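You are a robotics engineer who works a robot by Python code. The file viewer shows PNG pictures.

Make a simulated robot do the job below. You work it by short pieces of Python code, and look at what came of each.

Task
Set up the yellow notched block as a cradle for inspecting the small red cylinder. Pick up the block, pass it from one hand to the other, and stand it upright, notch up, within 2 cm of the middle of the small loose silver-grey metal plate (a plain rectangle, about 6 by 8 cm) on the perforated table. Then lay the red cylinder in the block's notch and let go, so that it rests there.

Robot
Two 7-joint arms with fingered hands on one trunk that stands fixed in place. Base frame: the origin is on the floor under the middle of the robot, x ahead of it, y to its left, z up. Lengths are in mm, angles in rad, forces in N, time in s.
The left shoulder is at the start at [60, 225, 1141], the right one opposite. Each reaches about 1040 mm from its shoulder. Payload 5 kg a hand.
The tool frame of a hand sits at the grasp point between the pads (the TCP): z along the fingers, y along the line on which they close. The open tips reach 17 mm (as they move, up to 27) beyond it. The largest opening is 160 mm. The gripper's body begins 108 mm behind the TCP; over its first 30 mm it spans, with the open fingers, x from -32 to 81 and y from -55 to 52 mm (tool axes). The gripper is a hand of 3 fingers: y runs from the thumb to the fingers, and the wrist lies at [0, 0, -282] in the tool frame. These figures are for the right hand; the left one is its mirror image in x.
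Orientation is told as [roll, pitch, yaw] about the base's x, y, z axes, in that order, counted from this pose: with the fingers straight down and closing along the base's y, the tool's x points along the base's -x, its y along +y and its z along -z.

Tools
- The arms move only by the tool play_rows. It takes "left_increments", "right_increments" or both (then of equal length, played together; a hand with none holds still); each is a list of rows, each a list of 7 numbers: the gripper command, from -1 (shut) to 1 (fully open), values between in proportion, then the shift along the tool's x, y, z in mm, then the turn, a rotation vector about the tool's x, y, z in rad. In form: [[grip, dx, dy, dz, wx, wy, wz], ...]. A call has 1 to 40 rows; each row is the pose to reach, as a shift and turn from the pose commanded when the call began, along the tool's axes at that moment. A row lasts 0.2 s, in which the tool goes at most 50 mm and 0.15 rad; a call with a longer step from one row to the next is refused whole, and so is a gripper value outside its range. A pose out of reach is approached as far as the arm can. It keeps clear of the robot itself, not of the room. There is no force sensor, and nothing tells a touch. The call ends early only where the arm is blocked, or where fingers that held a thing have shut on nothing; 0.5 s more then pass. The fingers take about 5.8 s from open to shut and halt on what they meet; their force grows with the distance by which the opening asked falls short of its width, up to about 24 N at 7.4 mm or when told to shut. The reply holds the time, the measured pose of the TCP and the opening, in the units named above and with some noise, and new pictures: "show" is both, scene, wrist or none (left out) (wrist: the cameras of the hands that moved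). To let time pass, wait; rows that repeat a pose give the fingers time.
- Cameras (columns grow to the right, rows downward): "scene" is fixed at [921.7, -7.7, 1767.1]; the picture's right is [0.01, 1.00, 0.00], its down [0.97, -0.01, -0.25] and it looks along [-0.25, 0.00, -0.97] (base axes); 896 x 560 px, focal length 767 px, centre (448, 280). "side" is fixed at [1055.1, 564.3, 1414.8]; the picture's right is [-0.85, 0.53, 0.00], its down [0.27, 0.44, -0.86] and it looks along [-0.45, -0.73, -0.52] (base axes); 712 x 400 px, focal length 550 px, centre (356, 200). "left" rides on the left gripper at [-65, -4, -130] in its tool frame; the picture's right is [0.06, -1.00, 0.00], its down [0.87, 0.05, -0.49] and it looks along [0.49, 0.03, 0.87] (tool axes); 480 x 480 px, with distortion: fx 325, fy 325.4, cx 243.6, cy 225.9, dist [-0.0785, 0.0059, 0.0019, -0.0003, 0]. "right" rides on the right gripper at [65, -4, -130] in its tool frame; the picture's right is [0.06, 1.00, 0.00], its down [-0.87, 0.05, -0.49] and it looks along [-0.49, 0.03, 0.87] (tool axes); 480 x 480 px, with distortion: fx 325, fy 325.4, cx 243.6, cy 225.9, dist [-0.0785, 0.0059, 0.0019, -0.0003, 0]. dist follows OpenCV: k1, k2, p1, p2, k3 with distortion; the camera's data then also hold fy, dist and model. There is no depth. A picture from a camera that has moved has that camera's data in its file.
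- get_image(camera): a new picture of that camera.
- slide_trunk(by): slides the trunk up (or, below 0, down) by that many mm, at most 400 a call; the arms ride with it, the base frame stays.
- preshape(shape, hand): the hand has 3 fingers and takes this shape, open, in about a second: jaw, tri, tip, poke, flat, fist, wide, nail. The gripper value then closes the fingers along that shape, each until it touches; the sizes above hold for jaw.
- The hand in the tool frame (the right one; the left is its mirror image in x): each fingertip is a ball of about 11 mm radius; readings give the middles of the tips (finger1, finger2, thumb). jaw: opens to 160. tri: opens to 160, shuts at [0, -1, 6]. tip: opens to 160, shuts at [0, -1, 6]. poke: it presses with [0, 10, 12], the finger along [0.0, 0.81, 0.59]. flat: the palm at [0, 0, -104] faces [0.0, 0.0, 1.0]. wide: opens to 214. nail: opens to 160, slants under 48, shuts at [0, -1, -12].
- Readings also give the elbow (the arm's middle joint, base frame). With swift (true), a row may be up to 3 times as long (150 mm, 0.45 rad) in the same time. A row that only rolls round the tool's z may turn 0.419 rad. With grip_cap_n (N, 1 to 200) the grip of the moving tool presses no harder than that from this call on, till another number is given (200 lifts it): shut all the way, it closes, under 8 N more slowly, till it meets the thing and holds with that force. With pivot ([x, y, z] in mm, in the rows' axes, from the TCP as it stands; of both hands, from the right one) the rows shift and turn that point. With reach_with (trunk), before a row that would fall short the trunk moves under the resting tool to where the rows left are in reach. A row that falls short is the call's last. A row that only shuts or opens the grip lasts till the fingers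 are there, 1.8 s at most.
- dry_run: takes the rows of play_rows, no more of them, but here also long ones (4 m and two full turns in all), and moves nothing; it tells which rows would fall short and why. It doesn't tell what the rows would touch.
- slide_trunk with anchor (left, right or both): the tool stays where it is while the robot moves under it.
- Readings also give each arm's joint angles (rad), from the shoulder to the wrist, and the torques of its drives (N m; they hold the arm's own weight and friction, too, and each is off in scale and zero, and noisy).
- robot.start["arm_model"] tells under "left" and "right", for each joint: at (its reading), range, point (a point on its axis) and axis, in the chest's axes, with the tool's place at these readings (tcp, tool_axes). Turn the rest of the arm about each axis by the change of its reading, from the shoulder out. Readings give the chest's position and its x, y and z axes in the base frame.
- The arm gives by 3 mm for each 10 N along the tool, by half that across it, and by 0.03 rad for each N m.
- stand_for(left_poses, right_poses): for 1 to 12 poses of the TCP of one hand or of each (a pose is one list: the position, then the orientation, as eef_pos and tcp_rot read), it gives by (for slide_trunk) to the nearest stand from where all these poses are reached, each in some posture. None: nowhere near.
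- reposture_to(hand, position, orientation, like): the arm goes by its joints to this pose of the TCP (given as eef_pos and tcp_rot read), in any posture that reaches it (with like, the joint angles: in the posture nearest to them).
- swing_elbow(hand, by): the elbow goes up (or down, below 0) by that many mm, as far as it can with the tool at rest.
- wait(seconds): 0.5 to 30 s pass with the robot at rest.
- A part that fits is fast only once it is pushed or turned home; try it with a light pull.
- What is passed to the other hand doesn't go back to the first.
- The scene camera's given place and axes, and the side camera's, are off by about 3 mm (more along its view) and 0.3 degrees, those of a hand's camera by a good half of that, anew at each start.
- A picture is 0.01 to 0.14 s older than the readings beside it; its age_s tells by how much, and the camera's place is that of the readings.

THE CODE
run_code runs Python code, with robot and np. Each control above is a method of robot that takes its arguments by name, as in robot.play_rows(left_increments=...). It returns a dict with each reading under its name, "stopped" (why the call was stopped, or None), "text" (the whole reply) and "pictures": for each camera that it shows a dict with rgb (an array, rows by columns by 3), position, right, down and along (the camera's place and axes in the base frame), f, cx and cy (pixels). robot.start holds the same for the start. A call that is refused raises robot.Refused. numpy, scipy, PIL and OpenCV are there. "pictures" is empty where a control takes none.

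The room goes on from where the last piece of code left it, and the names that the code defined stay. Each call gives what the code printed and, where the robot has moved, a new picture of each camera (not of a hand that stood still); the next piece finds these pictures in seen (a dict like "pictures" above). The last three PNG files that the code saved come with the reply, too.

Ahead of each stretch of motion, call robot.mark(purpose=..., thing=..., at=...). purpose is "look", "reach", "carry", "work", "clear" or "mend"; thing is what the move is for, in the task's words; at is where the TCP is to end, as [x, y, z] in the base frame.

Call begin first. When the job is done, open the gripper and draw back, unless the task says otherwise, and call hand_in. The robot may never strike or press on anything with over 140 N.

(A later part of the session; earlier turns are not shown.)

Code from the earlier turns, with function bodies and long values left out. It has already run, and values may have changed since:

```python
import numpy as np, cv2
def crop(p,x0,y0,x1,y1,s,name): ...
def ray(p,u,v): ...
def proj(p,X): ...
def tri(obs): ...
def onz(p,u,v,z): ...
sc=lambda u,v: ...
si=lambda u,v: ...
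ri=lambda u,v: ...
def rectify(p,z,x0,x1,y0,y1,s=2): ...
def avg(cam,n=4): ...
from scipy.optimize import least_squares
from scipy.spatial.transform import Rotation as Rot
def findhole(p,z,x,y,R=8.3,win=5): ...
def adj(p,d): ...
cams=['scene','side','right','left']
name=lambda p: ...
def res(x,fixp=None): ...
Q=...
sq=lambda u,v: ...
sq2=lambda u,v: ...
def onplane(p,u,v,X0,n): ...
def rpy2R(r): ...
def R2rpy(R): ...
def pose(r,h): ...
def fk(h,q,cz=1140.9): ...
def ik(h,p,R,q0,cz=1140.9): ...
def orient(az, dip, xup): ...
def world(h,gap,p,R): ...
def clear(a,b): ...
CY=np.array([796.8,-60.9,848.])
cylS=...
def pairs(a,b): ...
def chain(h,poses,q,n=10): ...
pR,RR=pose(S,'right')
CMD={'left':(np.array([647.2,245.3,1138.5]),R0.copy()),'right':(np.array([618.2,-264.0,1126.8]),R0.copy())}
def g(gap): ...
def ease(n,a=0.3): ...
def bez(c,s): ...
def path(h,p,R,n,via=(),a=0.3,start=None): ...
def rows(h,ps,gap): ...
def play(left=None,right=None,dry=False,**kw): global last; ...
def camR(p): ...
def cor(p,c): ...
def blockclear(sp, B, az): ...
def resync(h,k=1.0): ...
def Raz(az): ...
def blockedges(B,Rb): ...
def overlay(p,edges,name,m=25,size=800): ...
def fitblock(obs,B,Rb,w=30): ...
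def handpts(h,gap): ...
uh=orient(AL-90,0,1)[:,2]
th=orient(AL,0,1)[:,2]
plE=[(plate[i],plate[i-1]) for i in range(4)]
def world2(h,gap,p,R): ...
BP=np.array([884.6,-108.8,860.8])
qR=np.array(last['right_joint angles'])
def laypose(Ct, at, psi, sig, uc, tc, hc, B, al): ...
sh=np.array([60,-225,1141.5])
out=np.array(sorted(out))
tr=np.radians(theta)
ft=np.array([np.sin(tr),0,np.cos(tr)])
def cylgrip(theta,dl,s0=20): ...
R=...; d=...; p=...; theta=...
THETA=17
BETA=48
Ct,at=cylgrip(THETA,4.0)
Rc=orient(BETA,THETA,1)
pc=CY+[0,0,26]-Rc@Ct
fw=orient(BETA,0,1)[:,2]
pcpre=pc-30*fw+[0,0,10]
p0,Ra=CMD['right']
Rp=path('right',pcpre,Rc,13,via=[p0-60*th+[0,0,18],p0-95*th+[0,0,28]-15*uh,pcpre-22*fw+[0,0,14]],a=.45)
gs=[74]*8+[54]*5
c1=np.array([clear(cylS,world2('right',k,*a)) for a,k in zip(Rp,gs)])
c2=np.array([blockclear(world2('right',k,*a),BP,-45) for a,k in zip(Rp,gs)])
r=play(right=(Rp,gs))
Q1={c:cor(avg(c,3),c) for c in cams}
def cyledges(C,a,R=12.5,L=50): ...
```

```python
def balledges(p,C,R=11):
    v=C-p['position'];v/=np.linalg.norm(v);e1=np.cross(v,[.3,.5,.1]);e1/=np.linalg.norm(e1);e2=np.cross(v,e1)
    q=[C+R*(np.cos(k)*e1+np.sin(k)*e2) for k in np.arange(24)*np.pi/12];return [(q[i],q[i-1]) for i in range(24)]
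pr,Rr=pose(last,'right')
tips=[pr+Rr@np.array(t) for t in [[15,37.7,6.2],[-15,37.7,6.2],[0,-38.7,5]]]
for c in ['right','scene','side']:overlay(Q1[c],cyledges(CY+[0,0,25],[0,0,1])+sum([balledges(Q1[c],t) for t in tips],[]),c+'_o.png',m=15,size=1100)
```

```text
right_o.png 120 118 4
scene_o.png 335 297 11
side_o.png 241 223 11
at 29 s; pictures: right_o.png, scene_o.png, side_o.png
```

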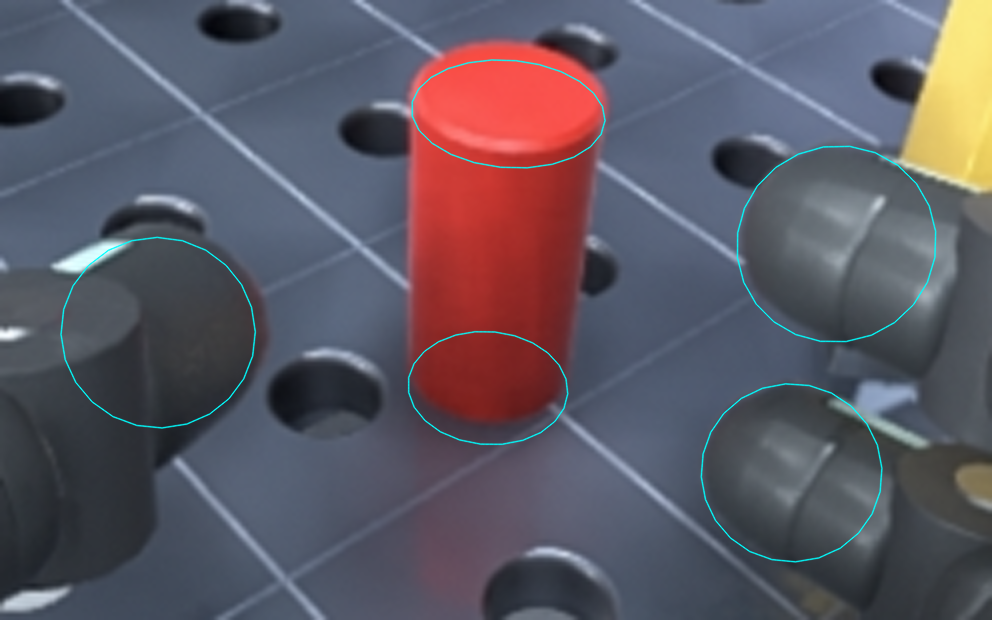

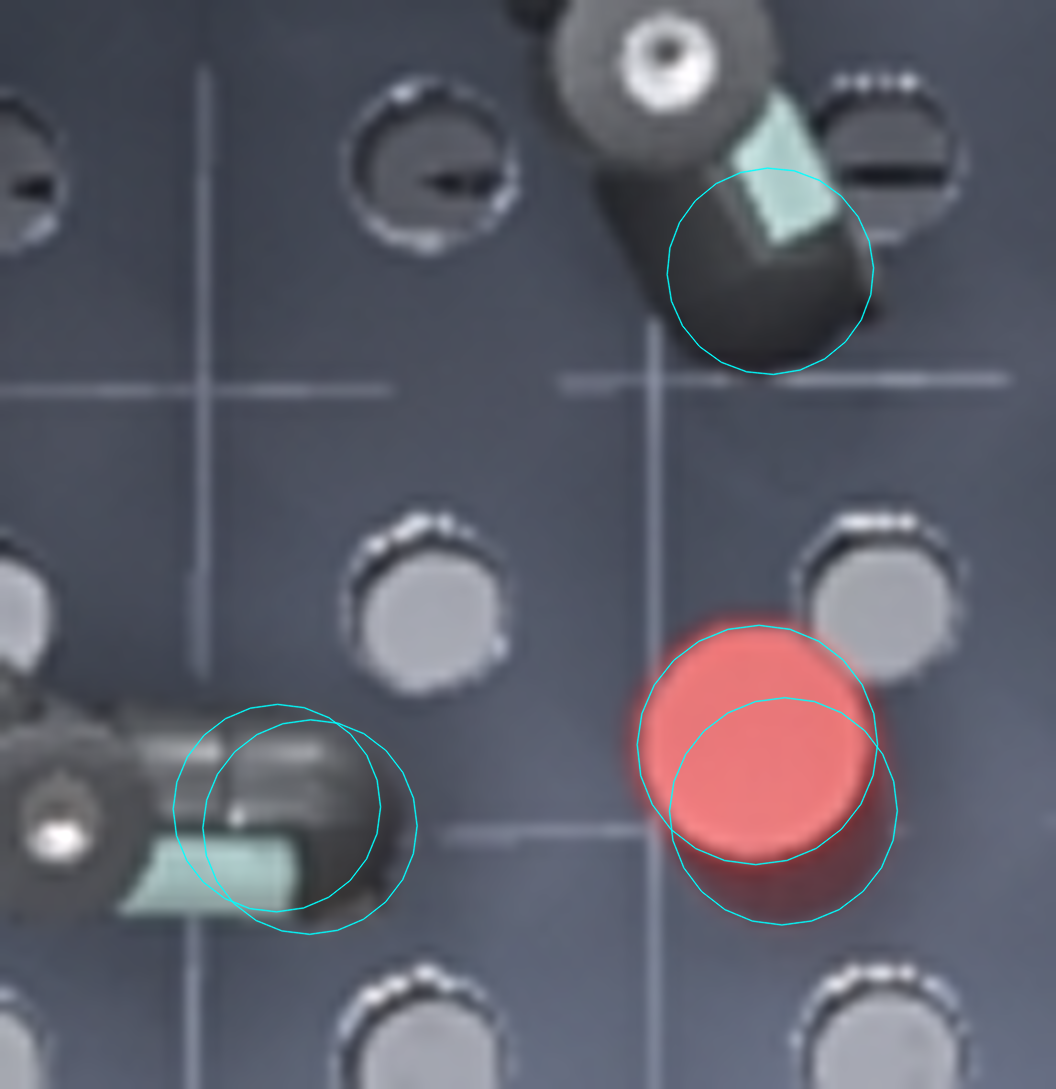

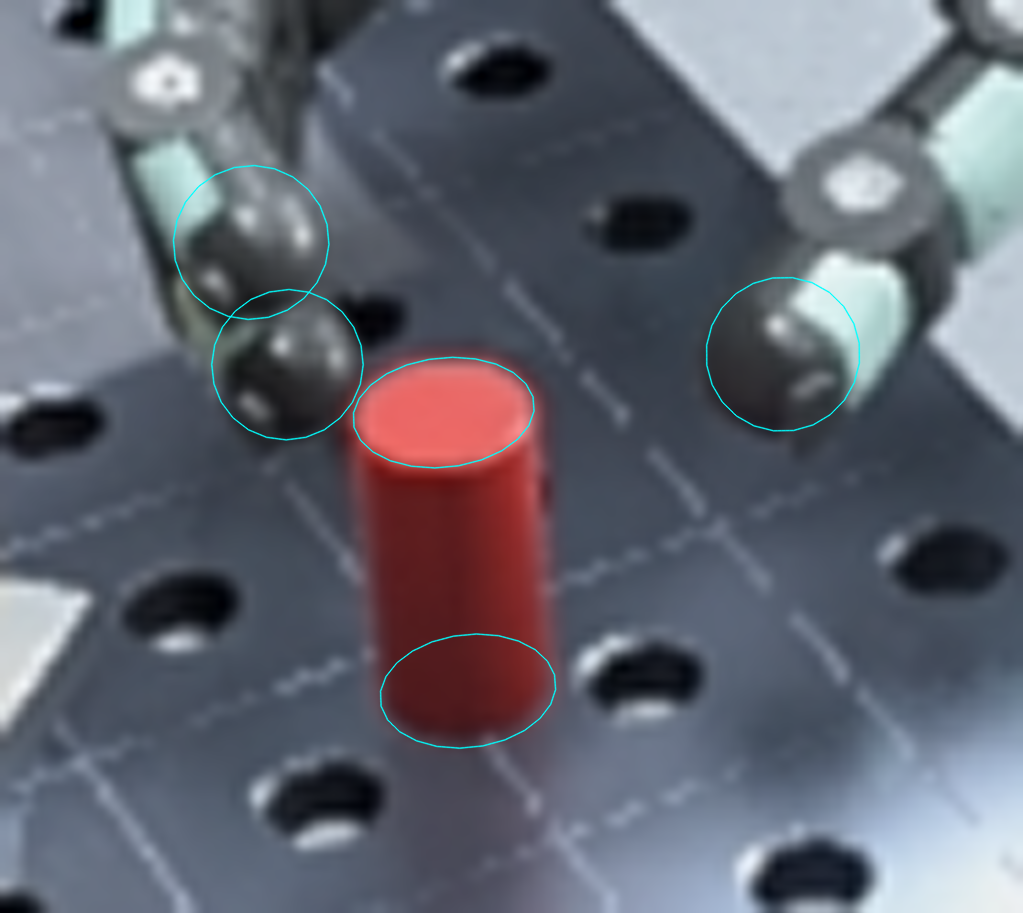

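```python
resync('right',1.0)
CY2=CY+1.0*fw+[0,0,1.8]
pc=CY2+[0,0,25]-Rc@Ct
Rp=path('right',pc,Rc,6,a=.5)
r=play(right=(Rp,36))
Q1={c:cor(avg(c,3),c) for c in cams}
def showtips(cs,C,a,m=15,extra=[]):
    pr,Rr=pose(last,'right')
    tips=[pr+Rr@np.array(t) for t in last['right_fingertips']]
    for c in cs:overlay(Q1[c],cyledges(C,a)+extra+sum([balledges(Q1[c],t) for t in tips],[]),c+'_o.png',m=m,size=900)
showtips(['right','scene','left'],CY2+[0,0,25],[0,0,1])
```

```text
stopped None t 30.1 chest [1.1, 0.4, 1141.5]
right [791.7 -68.2 882.7] err [ 0.43 -1.16  1.29] [ 0.09 -0.06 -0.01] gap 36.2 [[15.3, 28.6, 5.3], [-14.5, 27.7, 5.9], [-0.1, -30.0, 4.6]] [0.298, 1.096, 0.168, 1.609, 1.66, 0.805, -1.616] [-8.22, -27.05, 6.1, -5.1, 0.34, 1.71, 0.19]
right_o.png 140 137 4
scene_o.png 359 321 10
left_o.png 309 76 9
at 30 s; pictures: scene, right, side, right_o.png, scene_o.png, left_o.png
```

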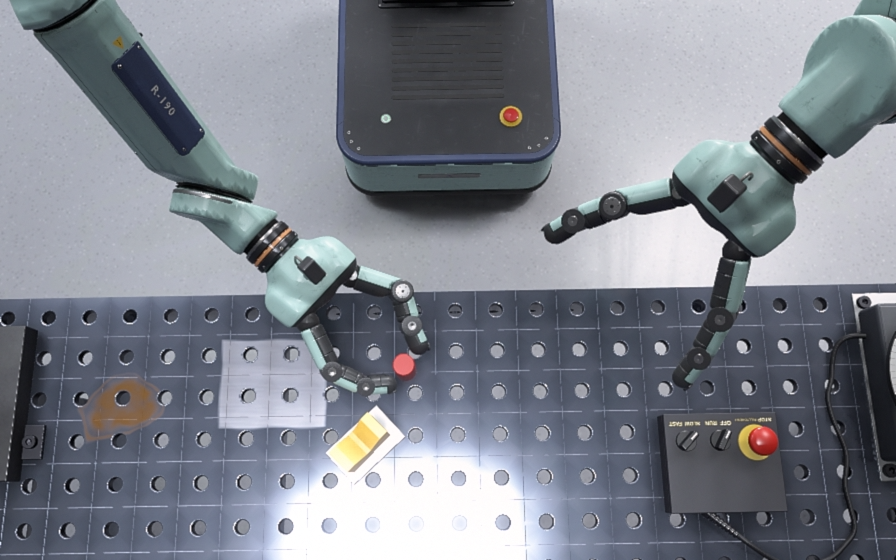

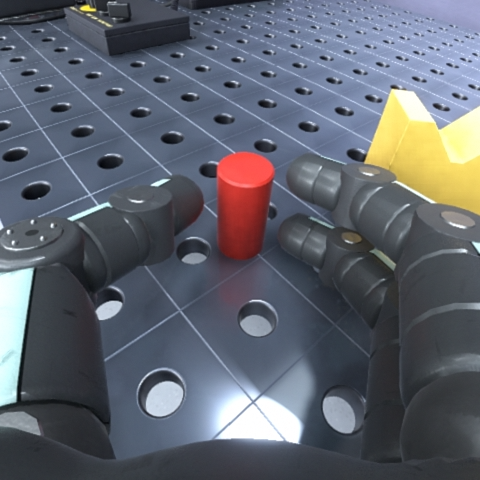

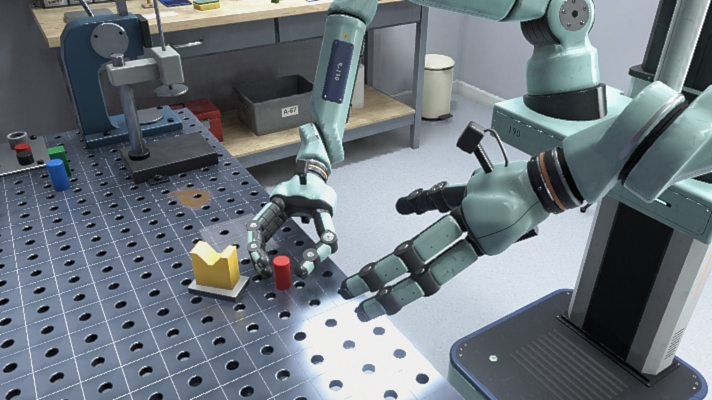

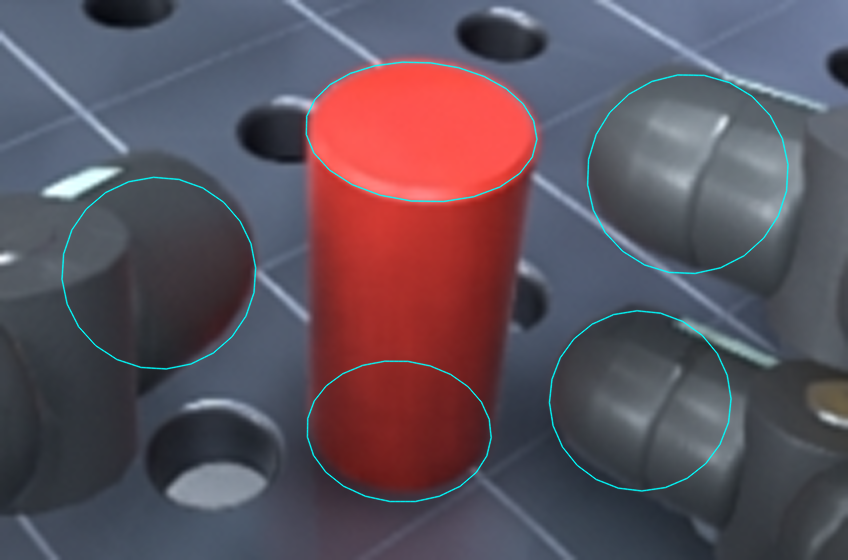

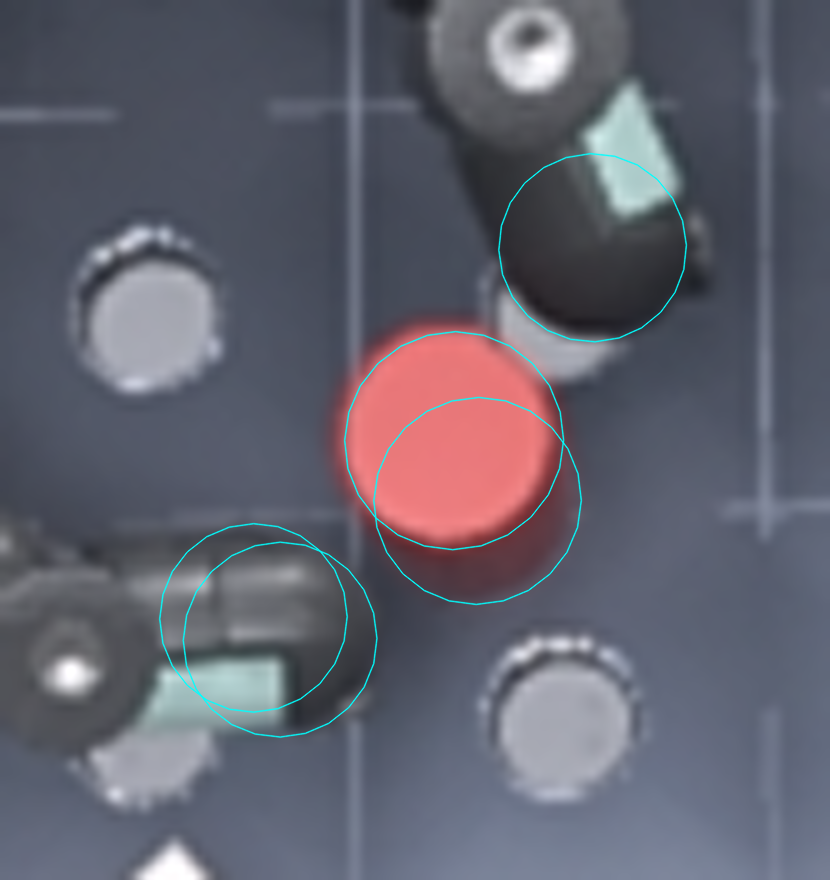

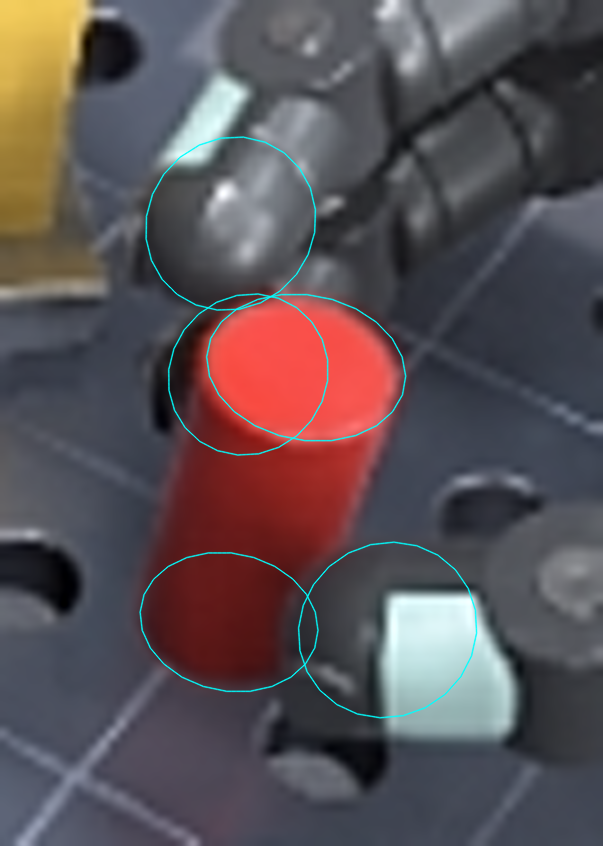

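```python
p0,Ra=CMD['right']
r=play(right=([(p0+[0,0,-1.2],Ra)]*2,0),grip_cap_n=12)
Q1={c:cor(avg(c,3),c) for c in cams}
showtips(['right','scene','left'],CY2+[0,0,25],[0,0,1])
```

```text
stopped None t 31.0 chest [1.0, 0.2, 1141.5]
right [791.8 -67.4 882.5] err [ 0.53 -0.36  2.29] [ 0.09 -0.06 -0.07] gap 19.5 [[15.1, 23.2, 6.9], [-15.8, 22.5, 6.1], [0.2, -20.5, 4.9]] [0.298, 1.098, 0.168, 1.607, 1.662, 0.806, -1.618] [-8.34, -27.47, 6.73, -4.67, 0.39, 1.66, -0.03]
right_o.png 159 135 5
scene_o.png 363 327 11
left_o.png 309 80 10
at 31 s; pictures: scene, right, side, right_o.png, scene_o.png, left_o.png
```

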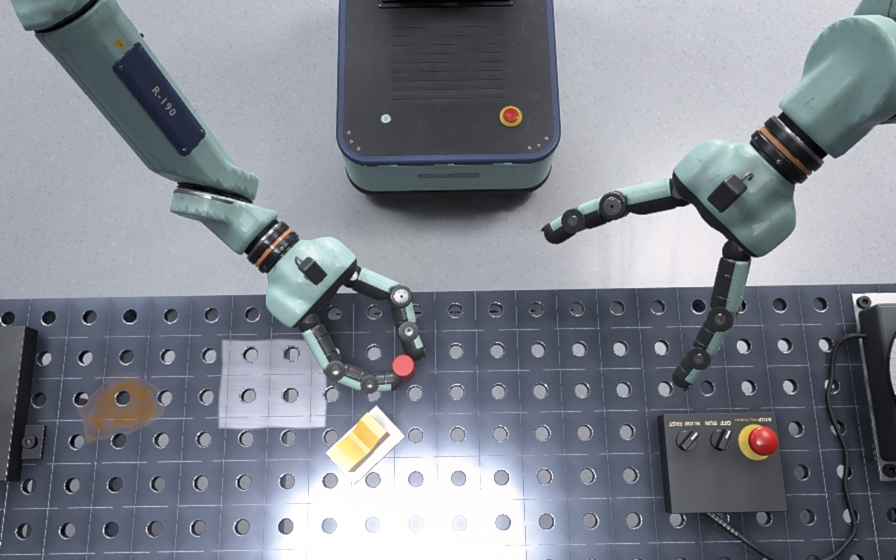

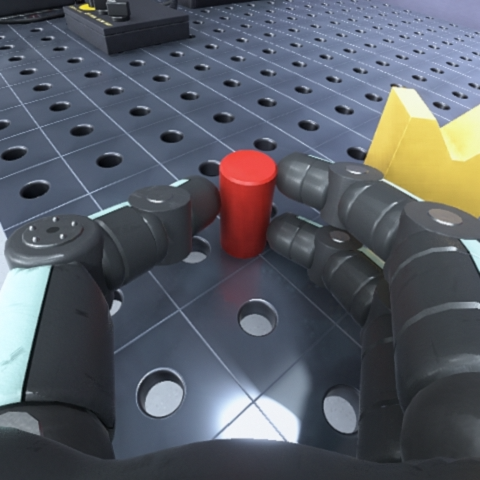

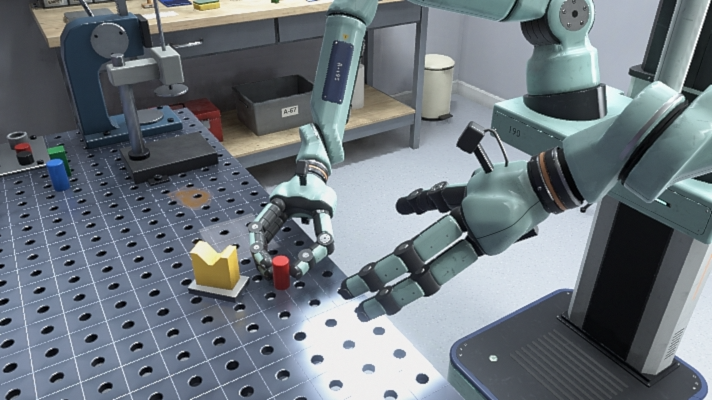

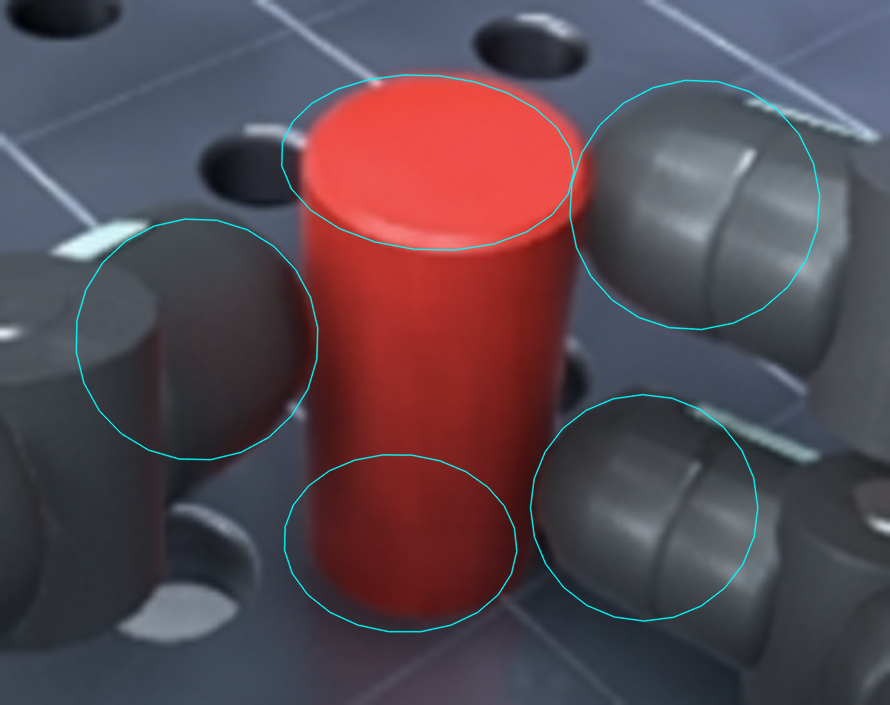

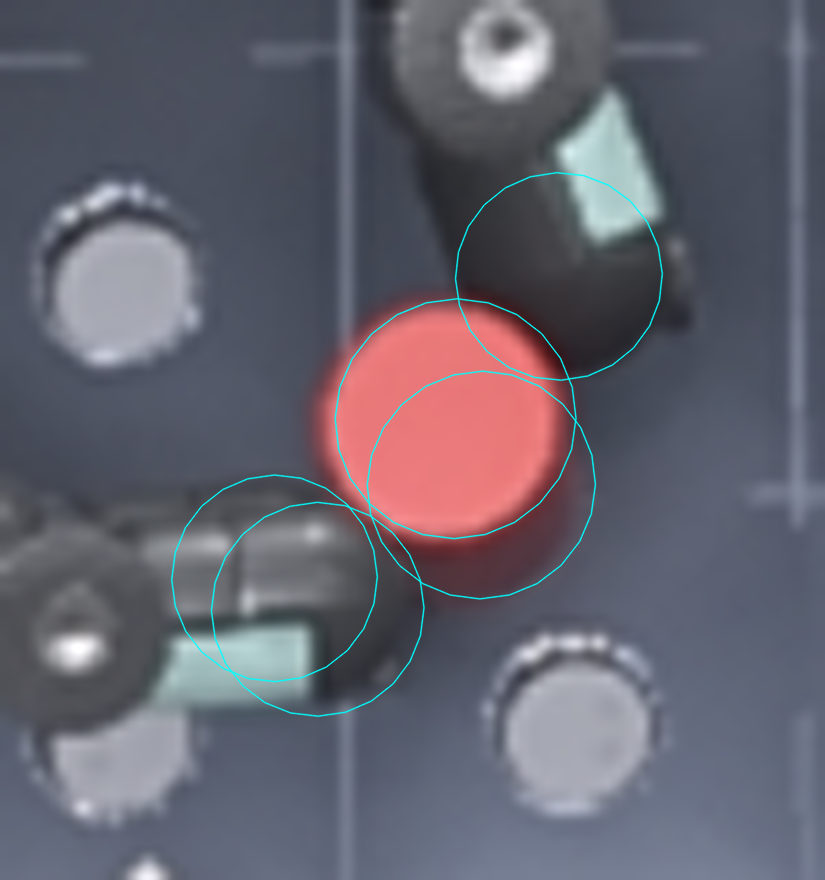

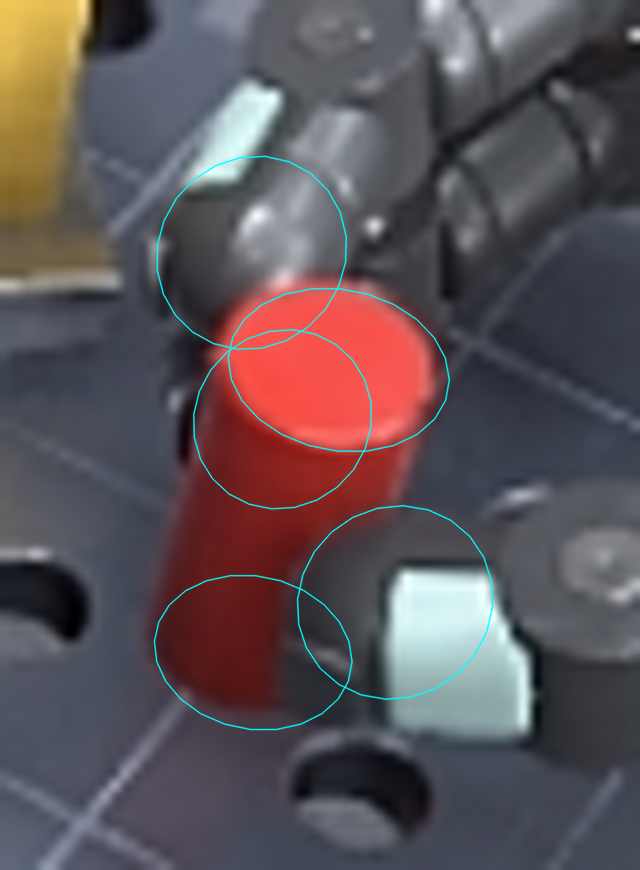

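```python
resync('right',.8)
Qg=Q1
pr,Rr=pose(last,'right')
Ct=Rr.T@(CY2+[0,0,25.3]+0.6*fw-pr)+[0,1.9,0];at=Rr.T@np.array([0,0,1.])
print(Ct,at)
pL_,RL_,C_=laypose(Ct,at,-9,0,9.5,-2,10,BP,45)
robot.mark(purpose='carry',thing='small red cylinder',at=list(map(float,pL_)))
p0,Ra=CMD['right']
r=play(right=(path('right',p0+[0,0,40],Ra,5,a=.5),0))
Q1={c:cor(avg(c,3),c) for c in cams}
pr,Rr=pose(last,'right')
showtips(['right','side','left'],pr+Rr@Ct,Rr@at)
```

```text
[-4.24  1.26 11.5 ] [ 0.96 -0.   -0.29]
stopped None t 32.4 chest [1.1, 0.2, 1141.5]
right [792.1 -67.7 920.9] err [ 0.41 -0.37 -1.14] [ 0.06 -0.01 -0.07] gap 19.6 [[15.7, 22.2, 6.5], [-15.2, 21.0, 6.6], [-0.3, -20.4, 5.1]] [0.278, 1.019, 0.169, 1.649, 1.667, 0.78, -1.567] [-8.23, -27.56, 6.2, -5.2, 0.53, 1.81, 0.08]
right_o.png 164 134 5
side_o.png 241 218 12
left_o.png 314 52 9
at 32 s; pictures: scene, right, side, right_o.png, side_o.png, left_o.png
```

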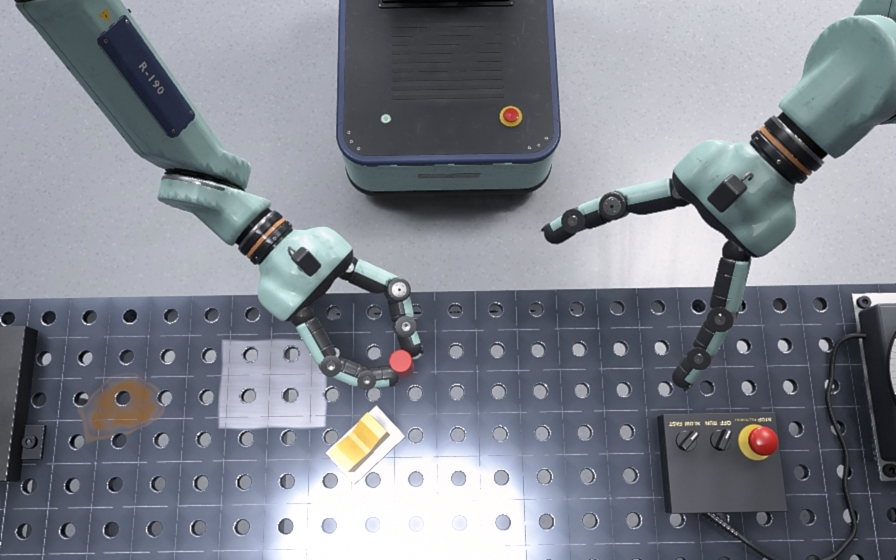

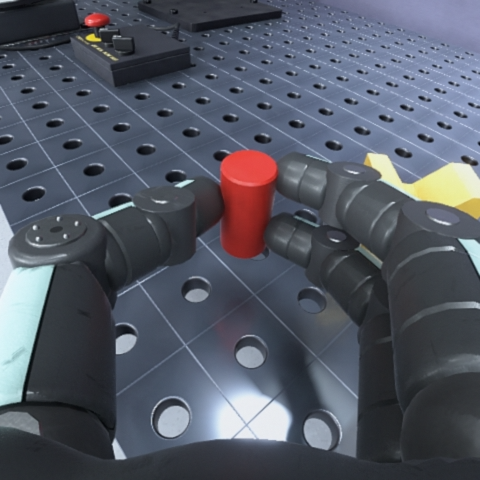

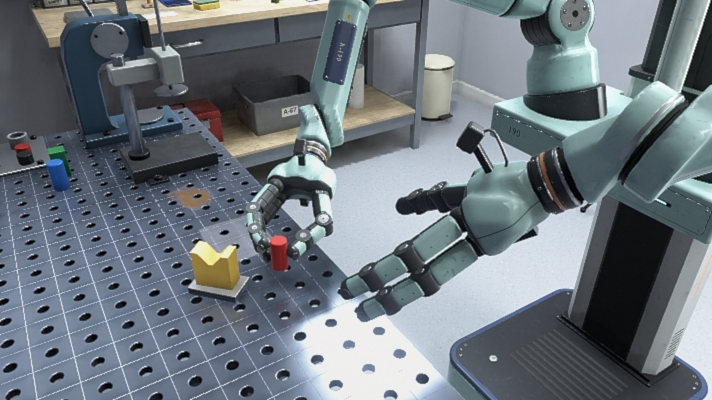

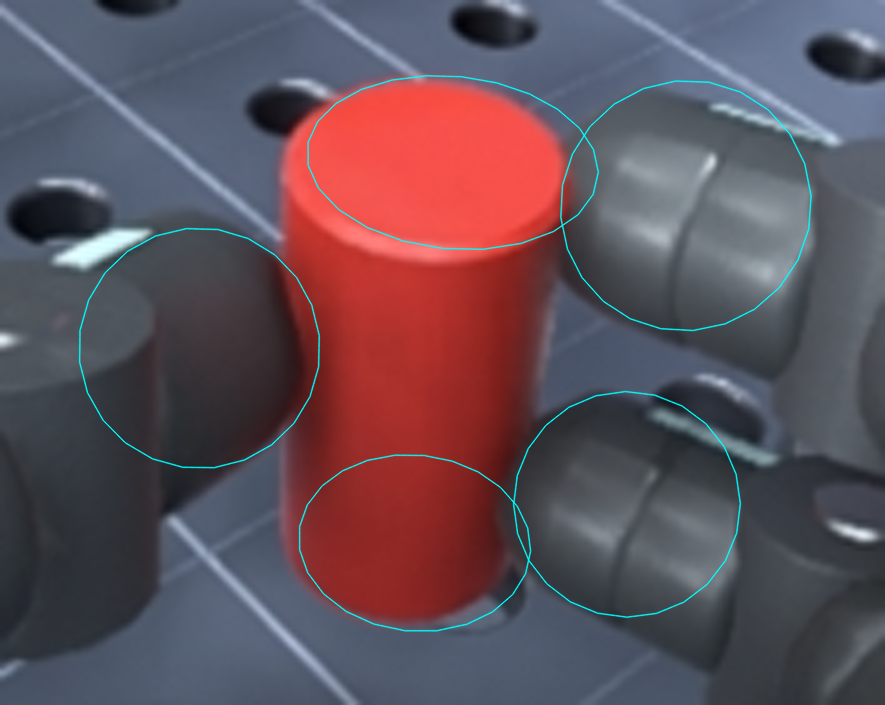

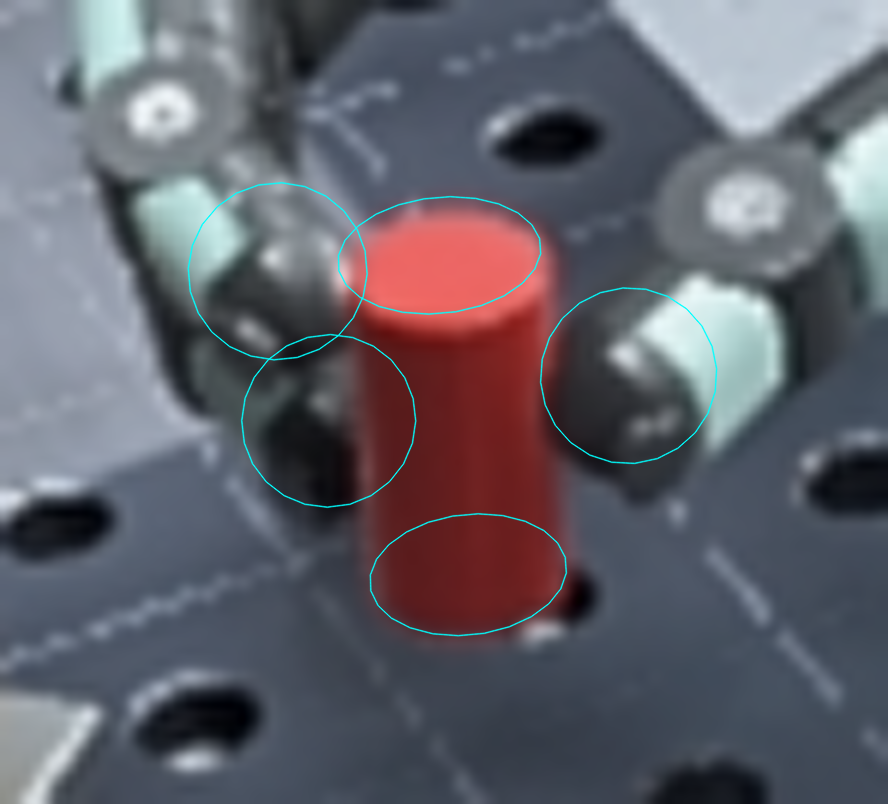

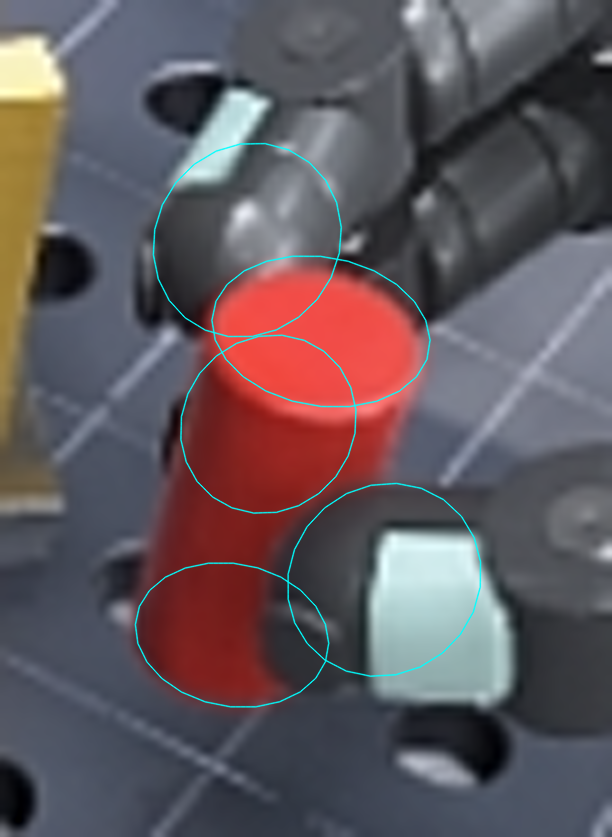

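```python
gi=robot.get_image(camera='right');print(gi.keys())
pr,Rr=pose(last,'right')
print(Rr.T@(gi['pictures']['right']['position']-pr),Rr.T@(seen['right']['position']-pr),Rr.T@(Q1['right']['position']-pr))
def toolcam(p):
    # right hand camera in the tool frame
    pr,Rr=pose(last,'right');q=dict(p);q['position']=np.array([65.5,-4.5,-129.6])
    Rt=RR.T@camR(Q['right'])
    for i,k in enumerate(['right','down','along']):q[k]=Rt[:,i]
    return q
def redcontour(p,C,a):
    uv=proj(p,np.array(cyledges(C,a)).reshape(-1,3));x0,y0=(uv.min(0)-8).astype(int);x1,y1=(uv.max(0)+8).astype(int)
    im=cv2.resize(p['rgb'][y0:y1,x0:x1],None,fx=6,fy=6,interpolation=cv2.INTER_CUBIC).astype(float)
    red=im[...,0]-im[...,1:].max(2)
    m=((red>0.5*cv2.dilate(red,np.ones((25,25))))&(red>30)&(im[...,1]<0.72*im[...,0])&(np.abs(im[...,1]-im[...,2])<35)).astype(np.uint8)
    c=max(cv2.findContours(m,cv2.RETR_EXTERNAL,cv2.CHAIN_APPROX_NONE)[0],key=len)[::8,0]
    return (c+.5)/6+[x0,y0]
def fitcyl(ps,C,a):
    cs=[redcontour(p,C,a) for p in ps];e1=np.cross(a,[.3,.5,.1]);e1/=np.linalg.norm(e1);e2=np.cross(a,e1)
    def un(x):
        b=a+x[3]*e1+x[4]*e2;return C+x[:3],b/np.linalg.norm(b)
    def f(x):
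        c,b=un(x);X=np.r_[np.array(cyledges(c,b,12.55,47.6))[:,0],np.array(cyledges(c,b,11.3,50))[:,0]];o=[]
        for p,k in zip(ps,cs):
            uv=proj(p,X);n=np.c_[np.cos(np.arange(180)*np.pi/90),np.sin(np.arange(180)*np.pi/90)]
            o+=list((k@n.T-(uv@n.T).max(0)).max(1))
        return np.r_[o,x[:3]*.5]
    s=least_squares(f,np.zeros(5),loss='soft_l1',f_scale=.5,x_scale=[1,1,1,.03,.03]);c,b=un(s.x)
    print('cyl',c,b.round(3).tolist(),'rms',np.sqrt(np.mean(s.fun**2)).round(2));return c,b
fitcyl([toolcam(Qg['right'])],Ct,at)
Ct1,at1=fitcyl([toolcam(Q1['right'])],Ct,at)
c,b=fitcyl([Q1['scene'],Q1['side'],Q1['left']],pr+Rr@Ct,Rr@at);print(Rr.T@(c-pr),Rr.T@b)
def swing(h,p,R,n,via=(),a=.25,sign=-1):
    p0,Ra=CMD[h];ax=np.cross(Ra[:,2],R[:,2]);sw=ax/np.linalg.norm(ax)*np.arccos(Ra[:,2]@R[:,2])
    Rm=Rot.from_rotvec(sw).as_matrix()@Ra;ro=Rot.from_matrix(Rm.T@R).as_rotvec()[2]
    if ro*sign<0:ro+=sign*2*np.pi
    print('swing',np.degrees(np.linalg.norm(sw)),'roll',np.degrees(ro))
    return [(bez([p0,*via,p],s),Rot.from_rotvec(sw*s).as_matrix()@Ra@Rot.from_rotvec([0,0,ro*s]).as_matrix()) for s in ease(n,a)]
def rows(h,ps,gap):
    p0,Ra=CMD[h];gs=np.broadcast_to(gap,len(ps));o=[];pv=np.zeros(3)
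    for (p,R),gp in zip(ps,gs):
        v=Rot.from_matrix(Ra.T@R).as_rotvec();n=np.linalg.norm(v)
        if n>1:
            v2=v*(1-2*np.pi/n)
            if np.linalg.norm(v2-pv)<np.linalg.norm(v-pv):v=v2
        pv=v;o.append([g(gp),*map(float,Ra.T@(p-p0)),*map(float,v)])
    return o
pL_,RL_,C_=laypose(Ct1,at1,-10,0,8,-2,10,BP,45)
pov=pL_+[0,0,22];print(np.linalg.norm(pov-282*RL_[:,2]-sh))
p0=CMD['right'][0]
Rp=swing('right',pov,RL_,29,via=[p0+[0,-15,45],pov+[-45,10,22]],a=.2)
play(right=(Rp+[(pL_,RL_)],0),dry=True)
q=np.array(last['right_joint angles'])
for a_ in Rp[::3]:
    q,e=ik('right',*a_,q);print(q,round(e,2),round(blockclear(np.r_[world2('right',20,*a_),[[*(a_[0]+a_[1]@Ct1),28]]],BP,-45),1),round(clear(world('right',20,*a_),world('left',160,*CMD['left']))))
overlay(Q1['scene'],blockedges(BP,Raz(-45))+plE,'scene_o.png',m=12)
```

```text
dict_keys(['stopped', 'text', 'taken', 'pictures'])
[  64.21   -5.02 -129.59] [  64.21   -5.02 -129.59] [  65.1    -5.79 -129.23]
cyl [-5.34  0.36 15.69] [0.975, -0.003, -0.223] rms 1.02
cyl [-5.11  0.77 15.13] [0.969, -0.009, -0.248] rms 1.36
cyl [799.33 -61.37 912.66] [0.007, 0.009, 1.0] rms 2.74
[-5.1   1.13 11.53] [ 0.96 -0.   -0.28]
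749.2999896336021
swing 59.49988624960837 roll -185.02349087984723
every row is in reach
right fingertips at the last pose, as now bent (base frame): [[859.0, -116.0, 931.0], [879.0, -96.0, 939.0], [897.0, -135.0, 943.0]]
[ 0.28  1.02  0.17  1.65  1.67  0.78 -1.57] 0.0 33.0 170
[ 0.24  0.97  0.14  1.67  1.69  0.72 -1.68] 0.0 32.1 173
[ 0.15  0.9   0.08  1.67  1.67  0.57 -1.89] 0.0 27.2 177
[ 0.05  0.85  0.    1.63  1.48  0.42 -1.95] 0.0 20.8 167
[-0.14  0.84 -0.2   1.55  1.13  0.43 -1.89] 0.01 16.7 168
[-0.29  0.89 -0.41  1.42  0.79  0.53 -1.9 ] 0.01 15.2 177
[-0.37  0.97 -0.54  1.26  0.5   0.68 -2.02] 0.0 15.5 173
[-0.38  1.07 -0.59  1.04  0.25  0.89 -2.24] 0.01 14.3 179
[-0.34  1.2  -0.62  0.74  0.03  1.15 -2.55] 0.01 11.4 193
[-0.3   1.29 -0.64  0.53 -0.06  1.32 -2.71] 0.01 5.9 197
scene_o.png 313 393 7
at 32 s; pictures: scene, side, scene_o.png
```

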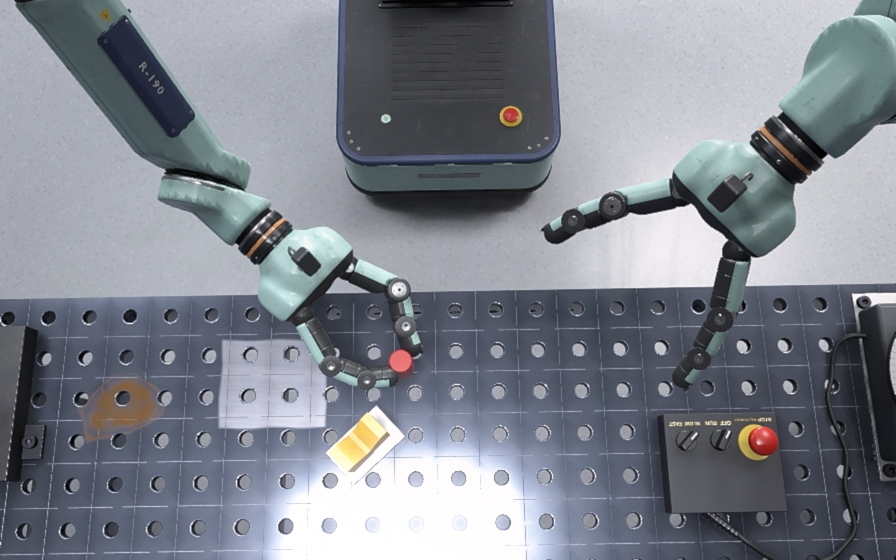

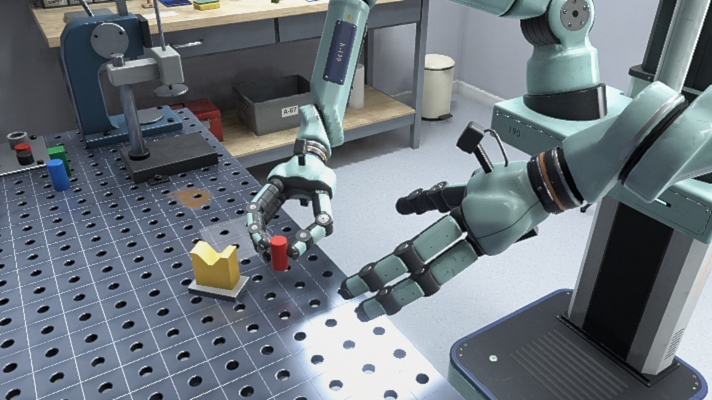

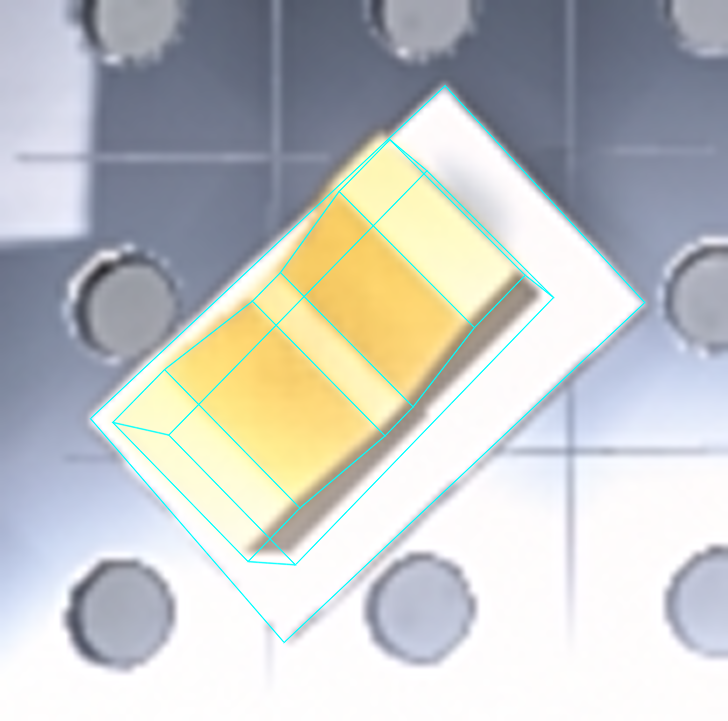

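```python
Ct=np.array([-4.6,0.7,11.5]);at=np.array([.957,-.008,-.29]);at/=np.linalg.norm(at)
BP=np.array([883.4,-110.0,860.8])
pL_,RL_,C_=laypose(Ct,at,-9,0,8,-2,10,BP,45)
pov=pL_+[0,0,20];print(np.linalg.norm(pov-282*RL_[:,2]-sh))
p0=CMD['right'][0]
Rp=swing('right',pov,RL_,29,via=[p0+[0,-15,50],pov+[-45,10,28]],a=.2)
c2=min(blockclear(np.r_[world2('right',20,*a_),[[*(a_[0]+a_[1]@(Ct+s*at)),13] for s in [-24,-12,0,12,24]]],BP,-45) for a_ in Rp);print(c2)
d=robot.dry_run(right_increments=rows('right',Rp+[(pL_,RL_)],0));print(d['text'])
assert 'every row is in reach' in d['text'] and c2>10
Qlift=Q1
r=play(right=(Rp,0))
Q1={c:cor(avg(c,3),c) for c in cams}
pr,Rr=pose(last,'right')
showtips(['right','side','left'],pr+Rr@Ct,Rr@at,extra=blockedges(BP,Raz(-45)),m=10)
```

```text
742.3699446268942
swing 56.934684057400545 roll -184.44601329480238
15.3862521296038
every row is in reach
right fingertips at the last pose, as now bent (base frame): [[859.0, -117.0, 928.0], [879.0, -96.0, 936.0], [897.0, -136.0, 939.0]]
stopped None t 38.6 chest [1.0, 0.3, 1141.2]
right [ 882.5 -122.4  960.8] err [ 0.96 -0.48 -0.95] [-0.03  0.03 -0.05] gap 18.1 [[15.7, 22.2, 6.5], [-15.2, 21.0, 6.6], [-0.3, -20.4, 5.1]] [-0.269, 1.237, -0.49, 0.618, -0.131, 1.222, -2.677] [-9.4, -30.58, -0.92, -9.21, 0.39, -0.4, 0.13]
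right_o.png 167 88 4
side_o.png 176 205 9
left_o.png 273 0 7
at 39 s; pictures: scene, right, side, right_o.png, side_o.png, left_o.png
```

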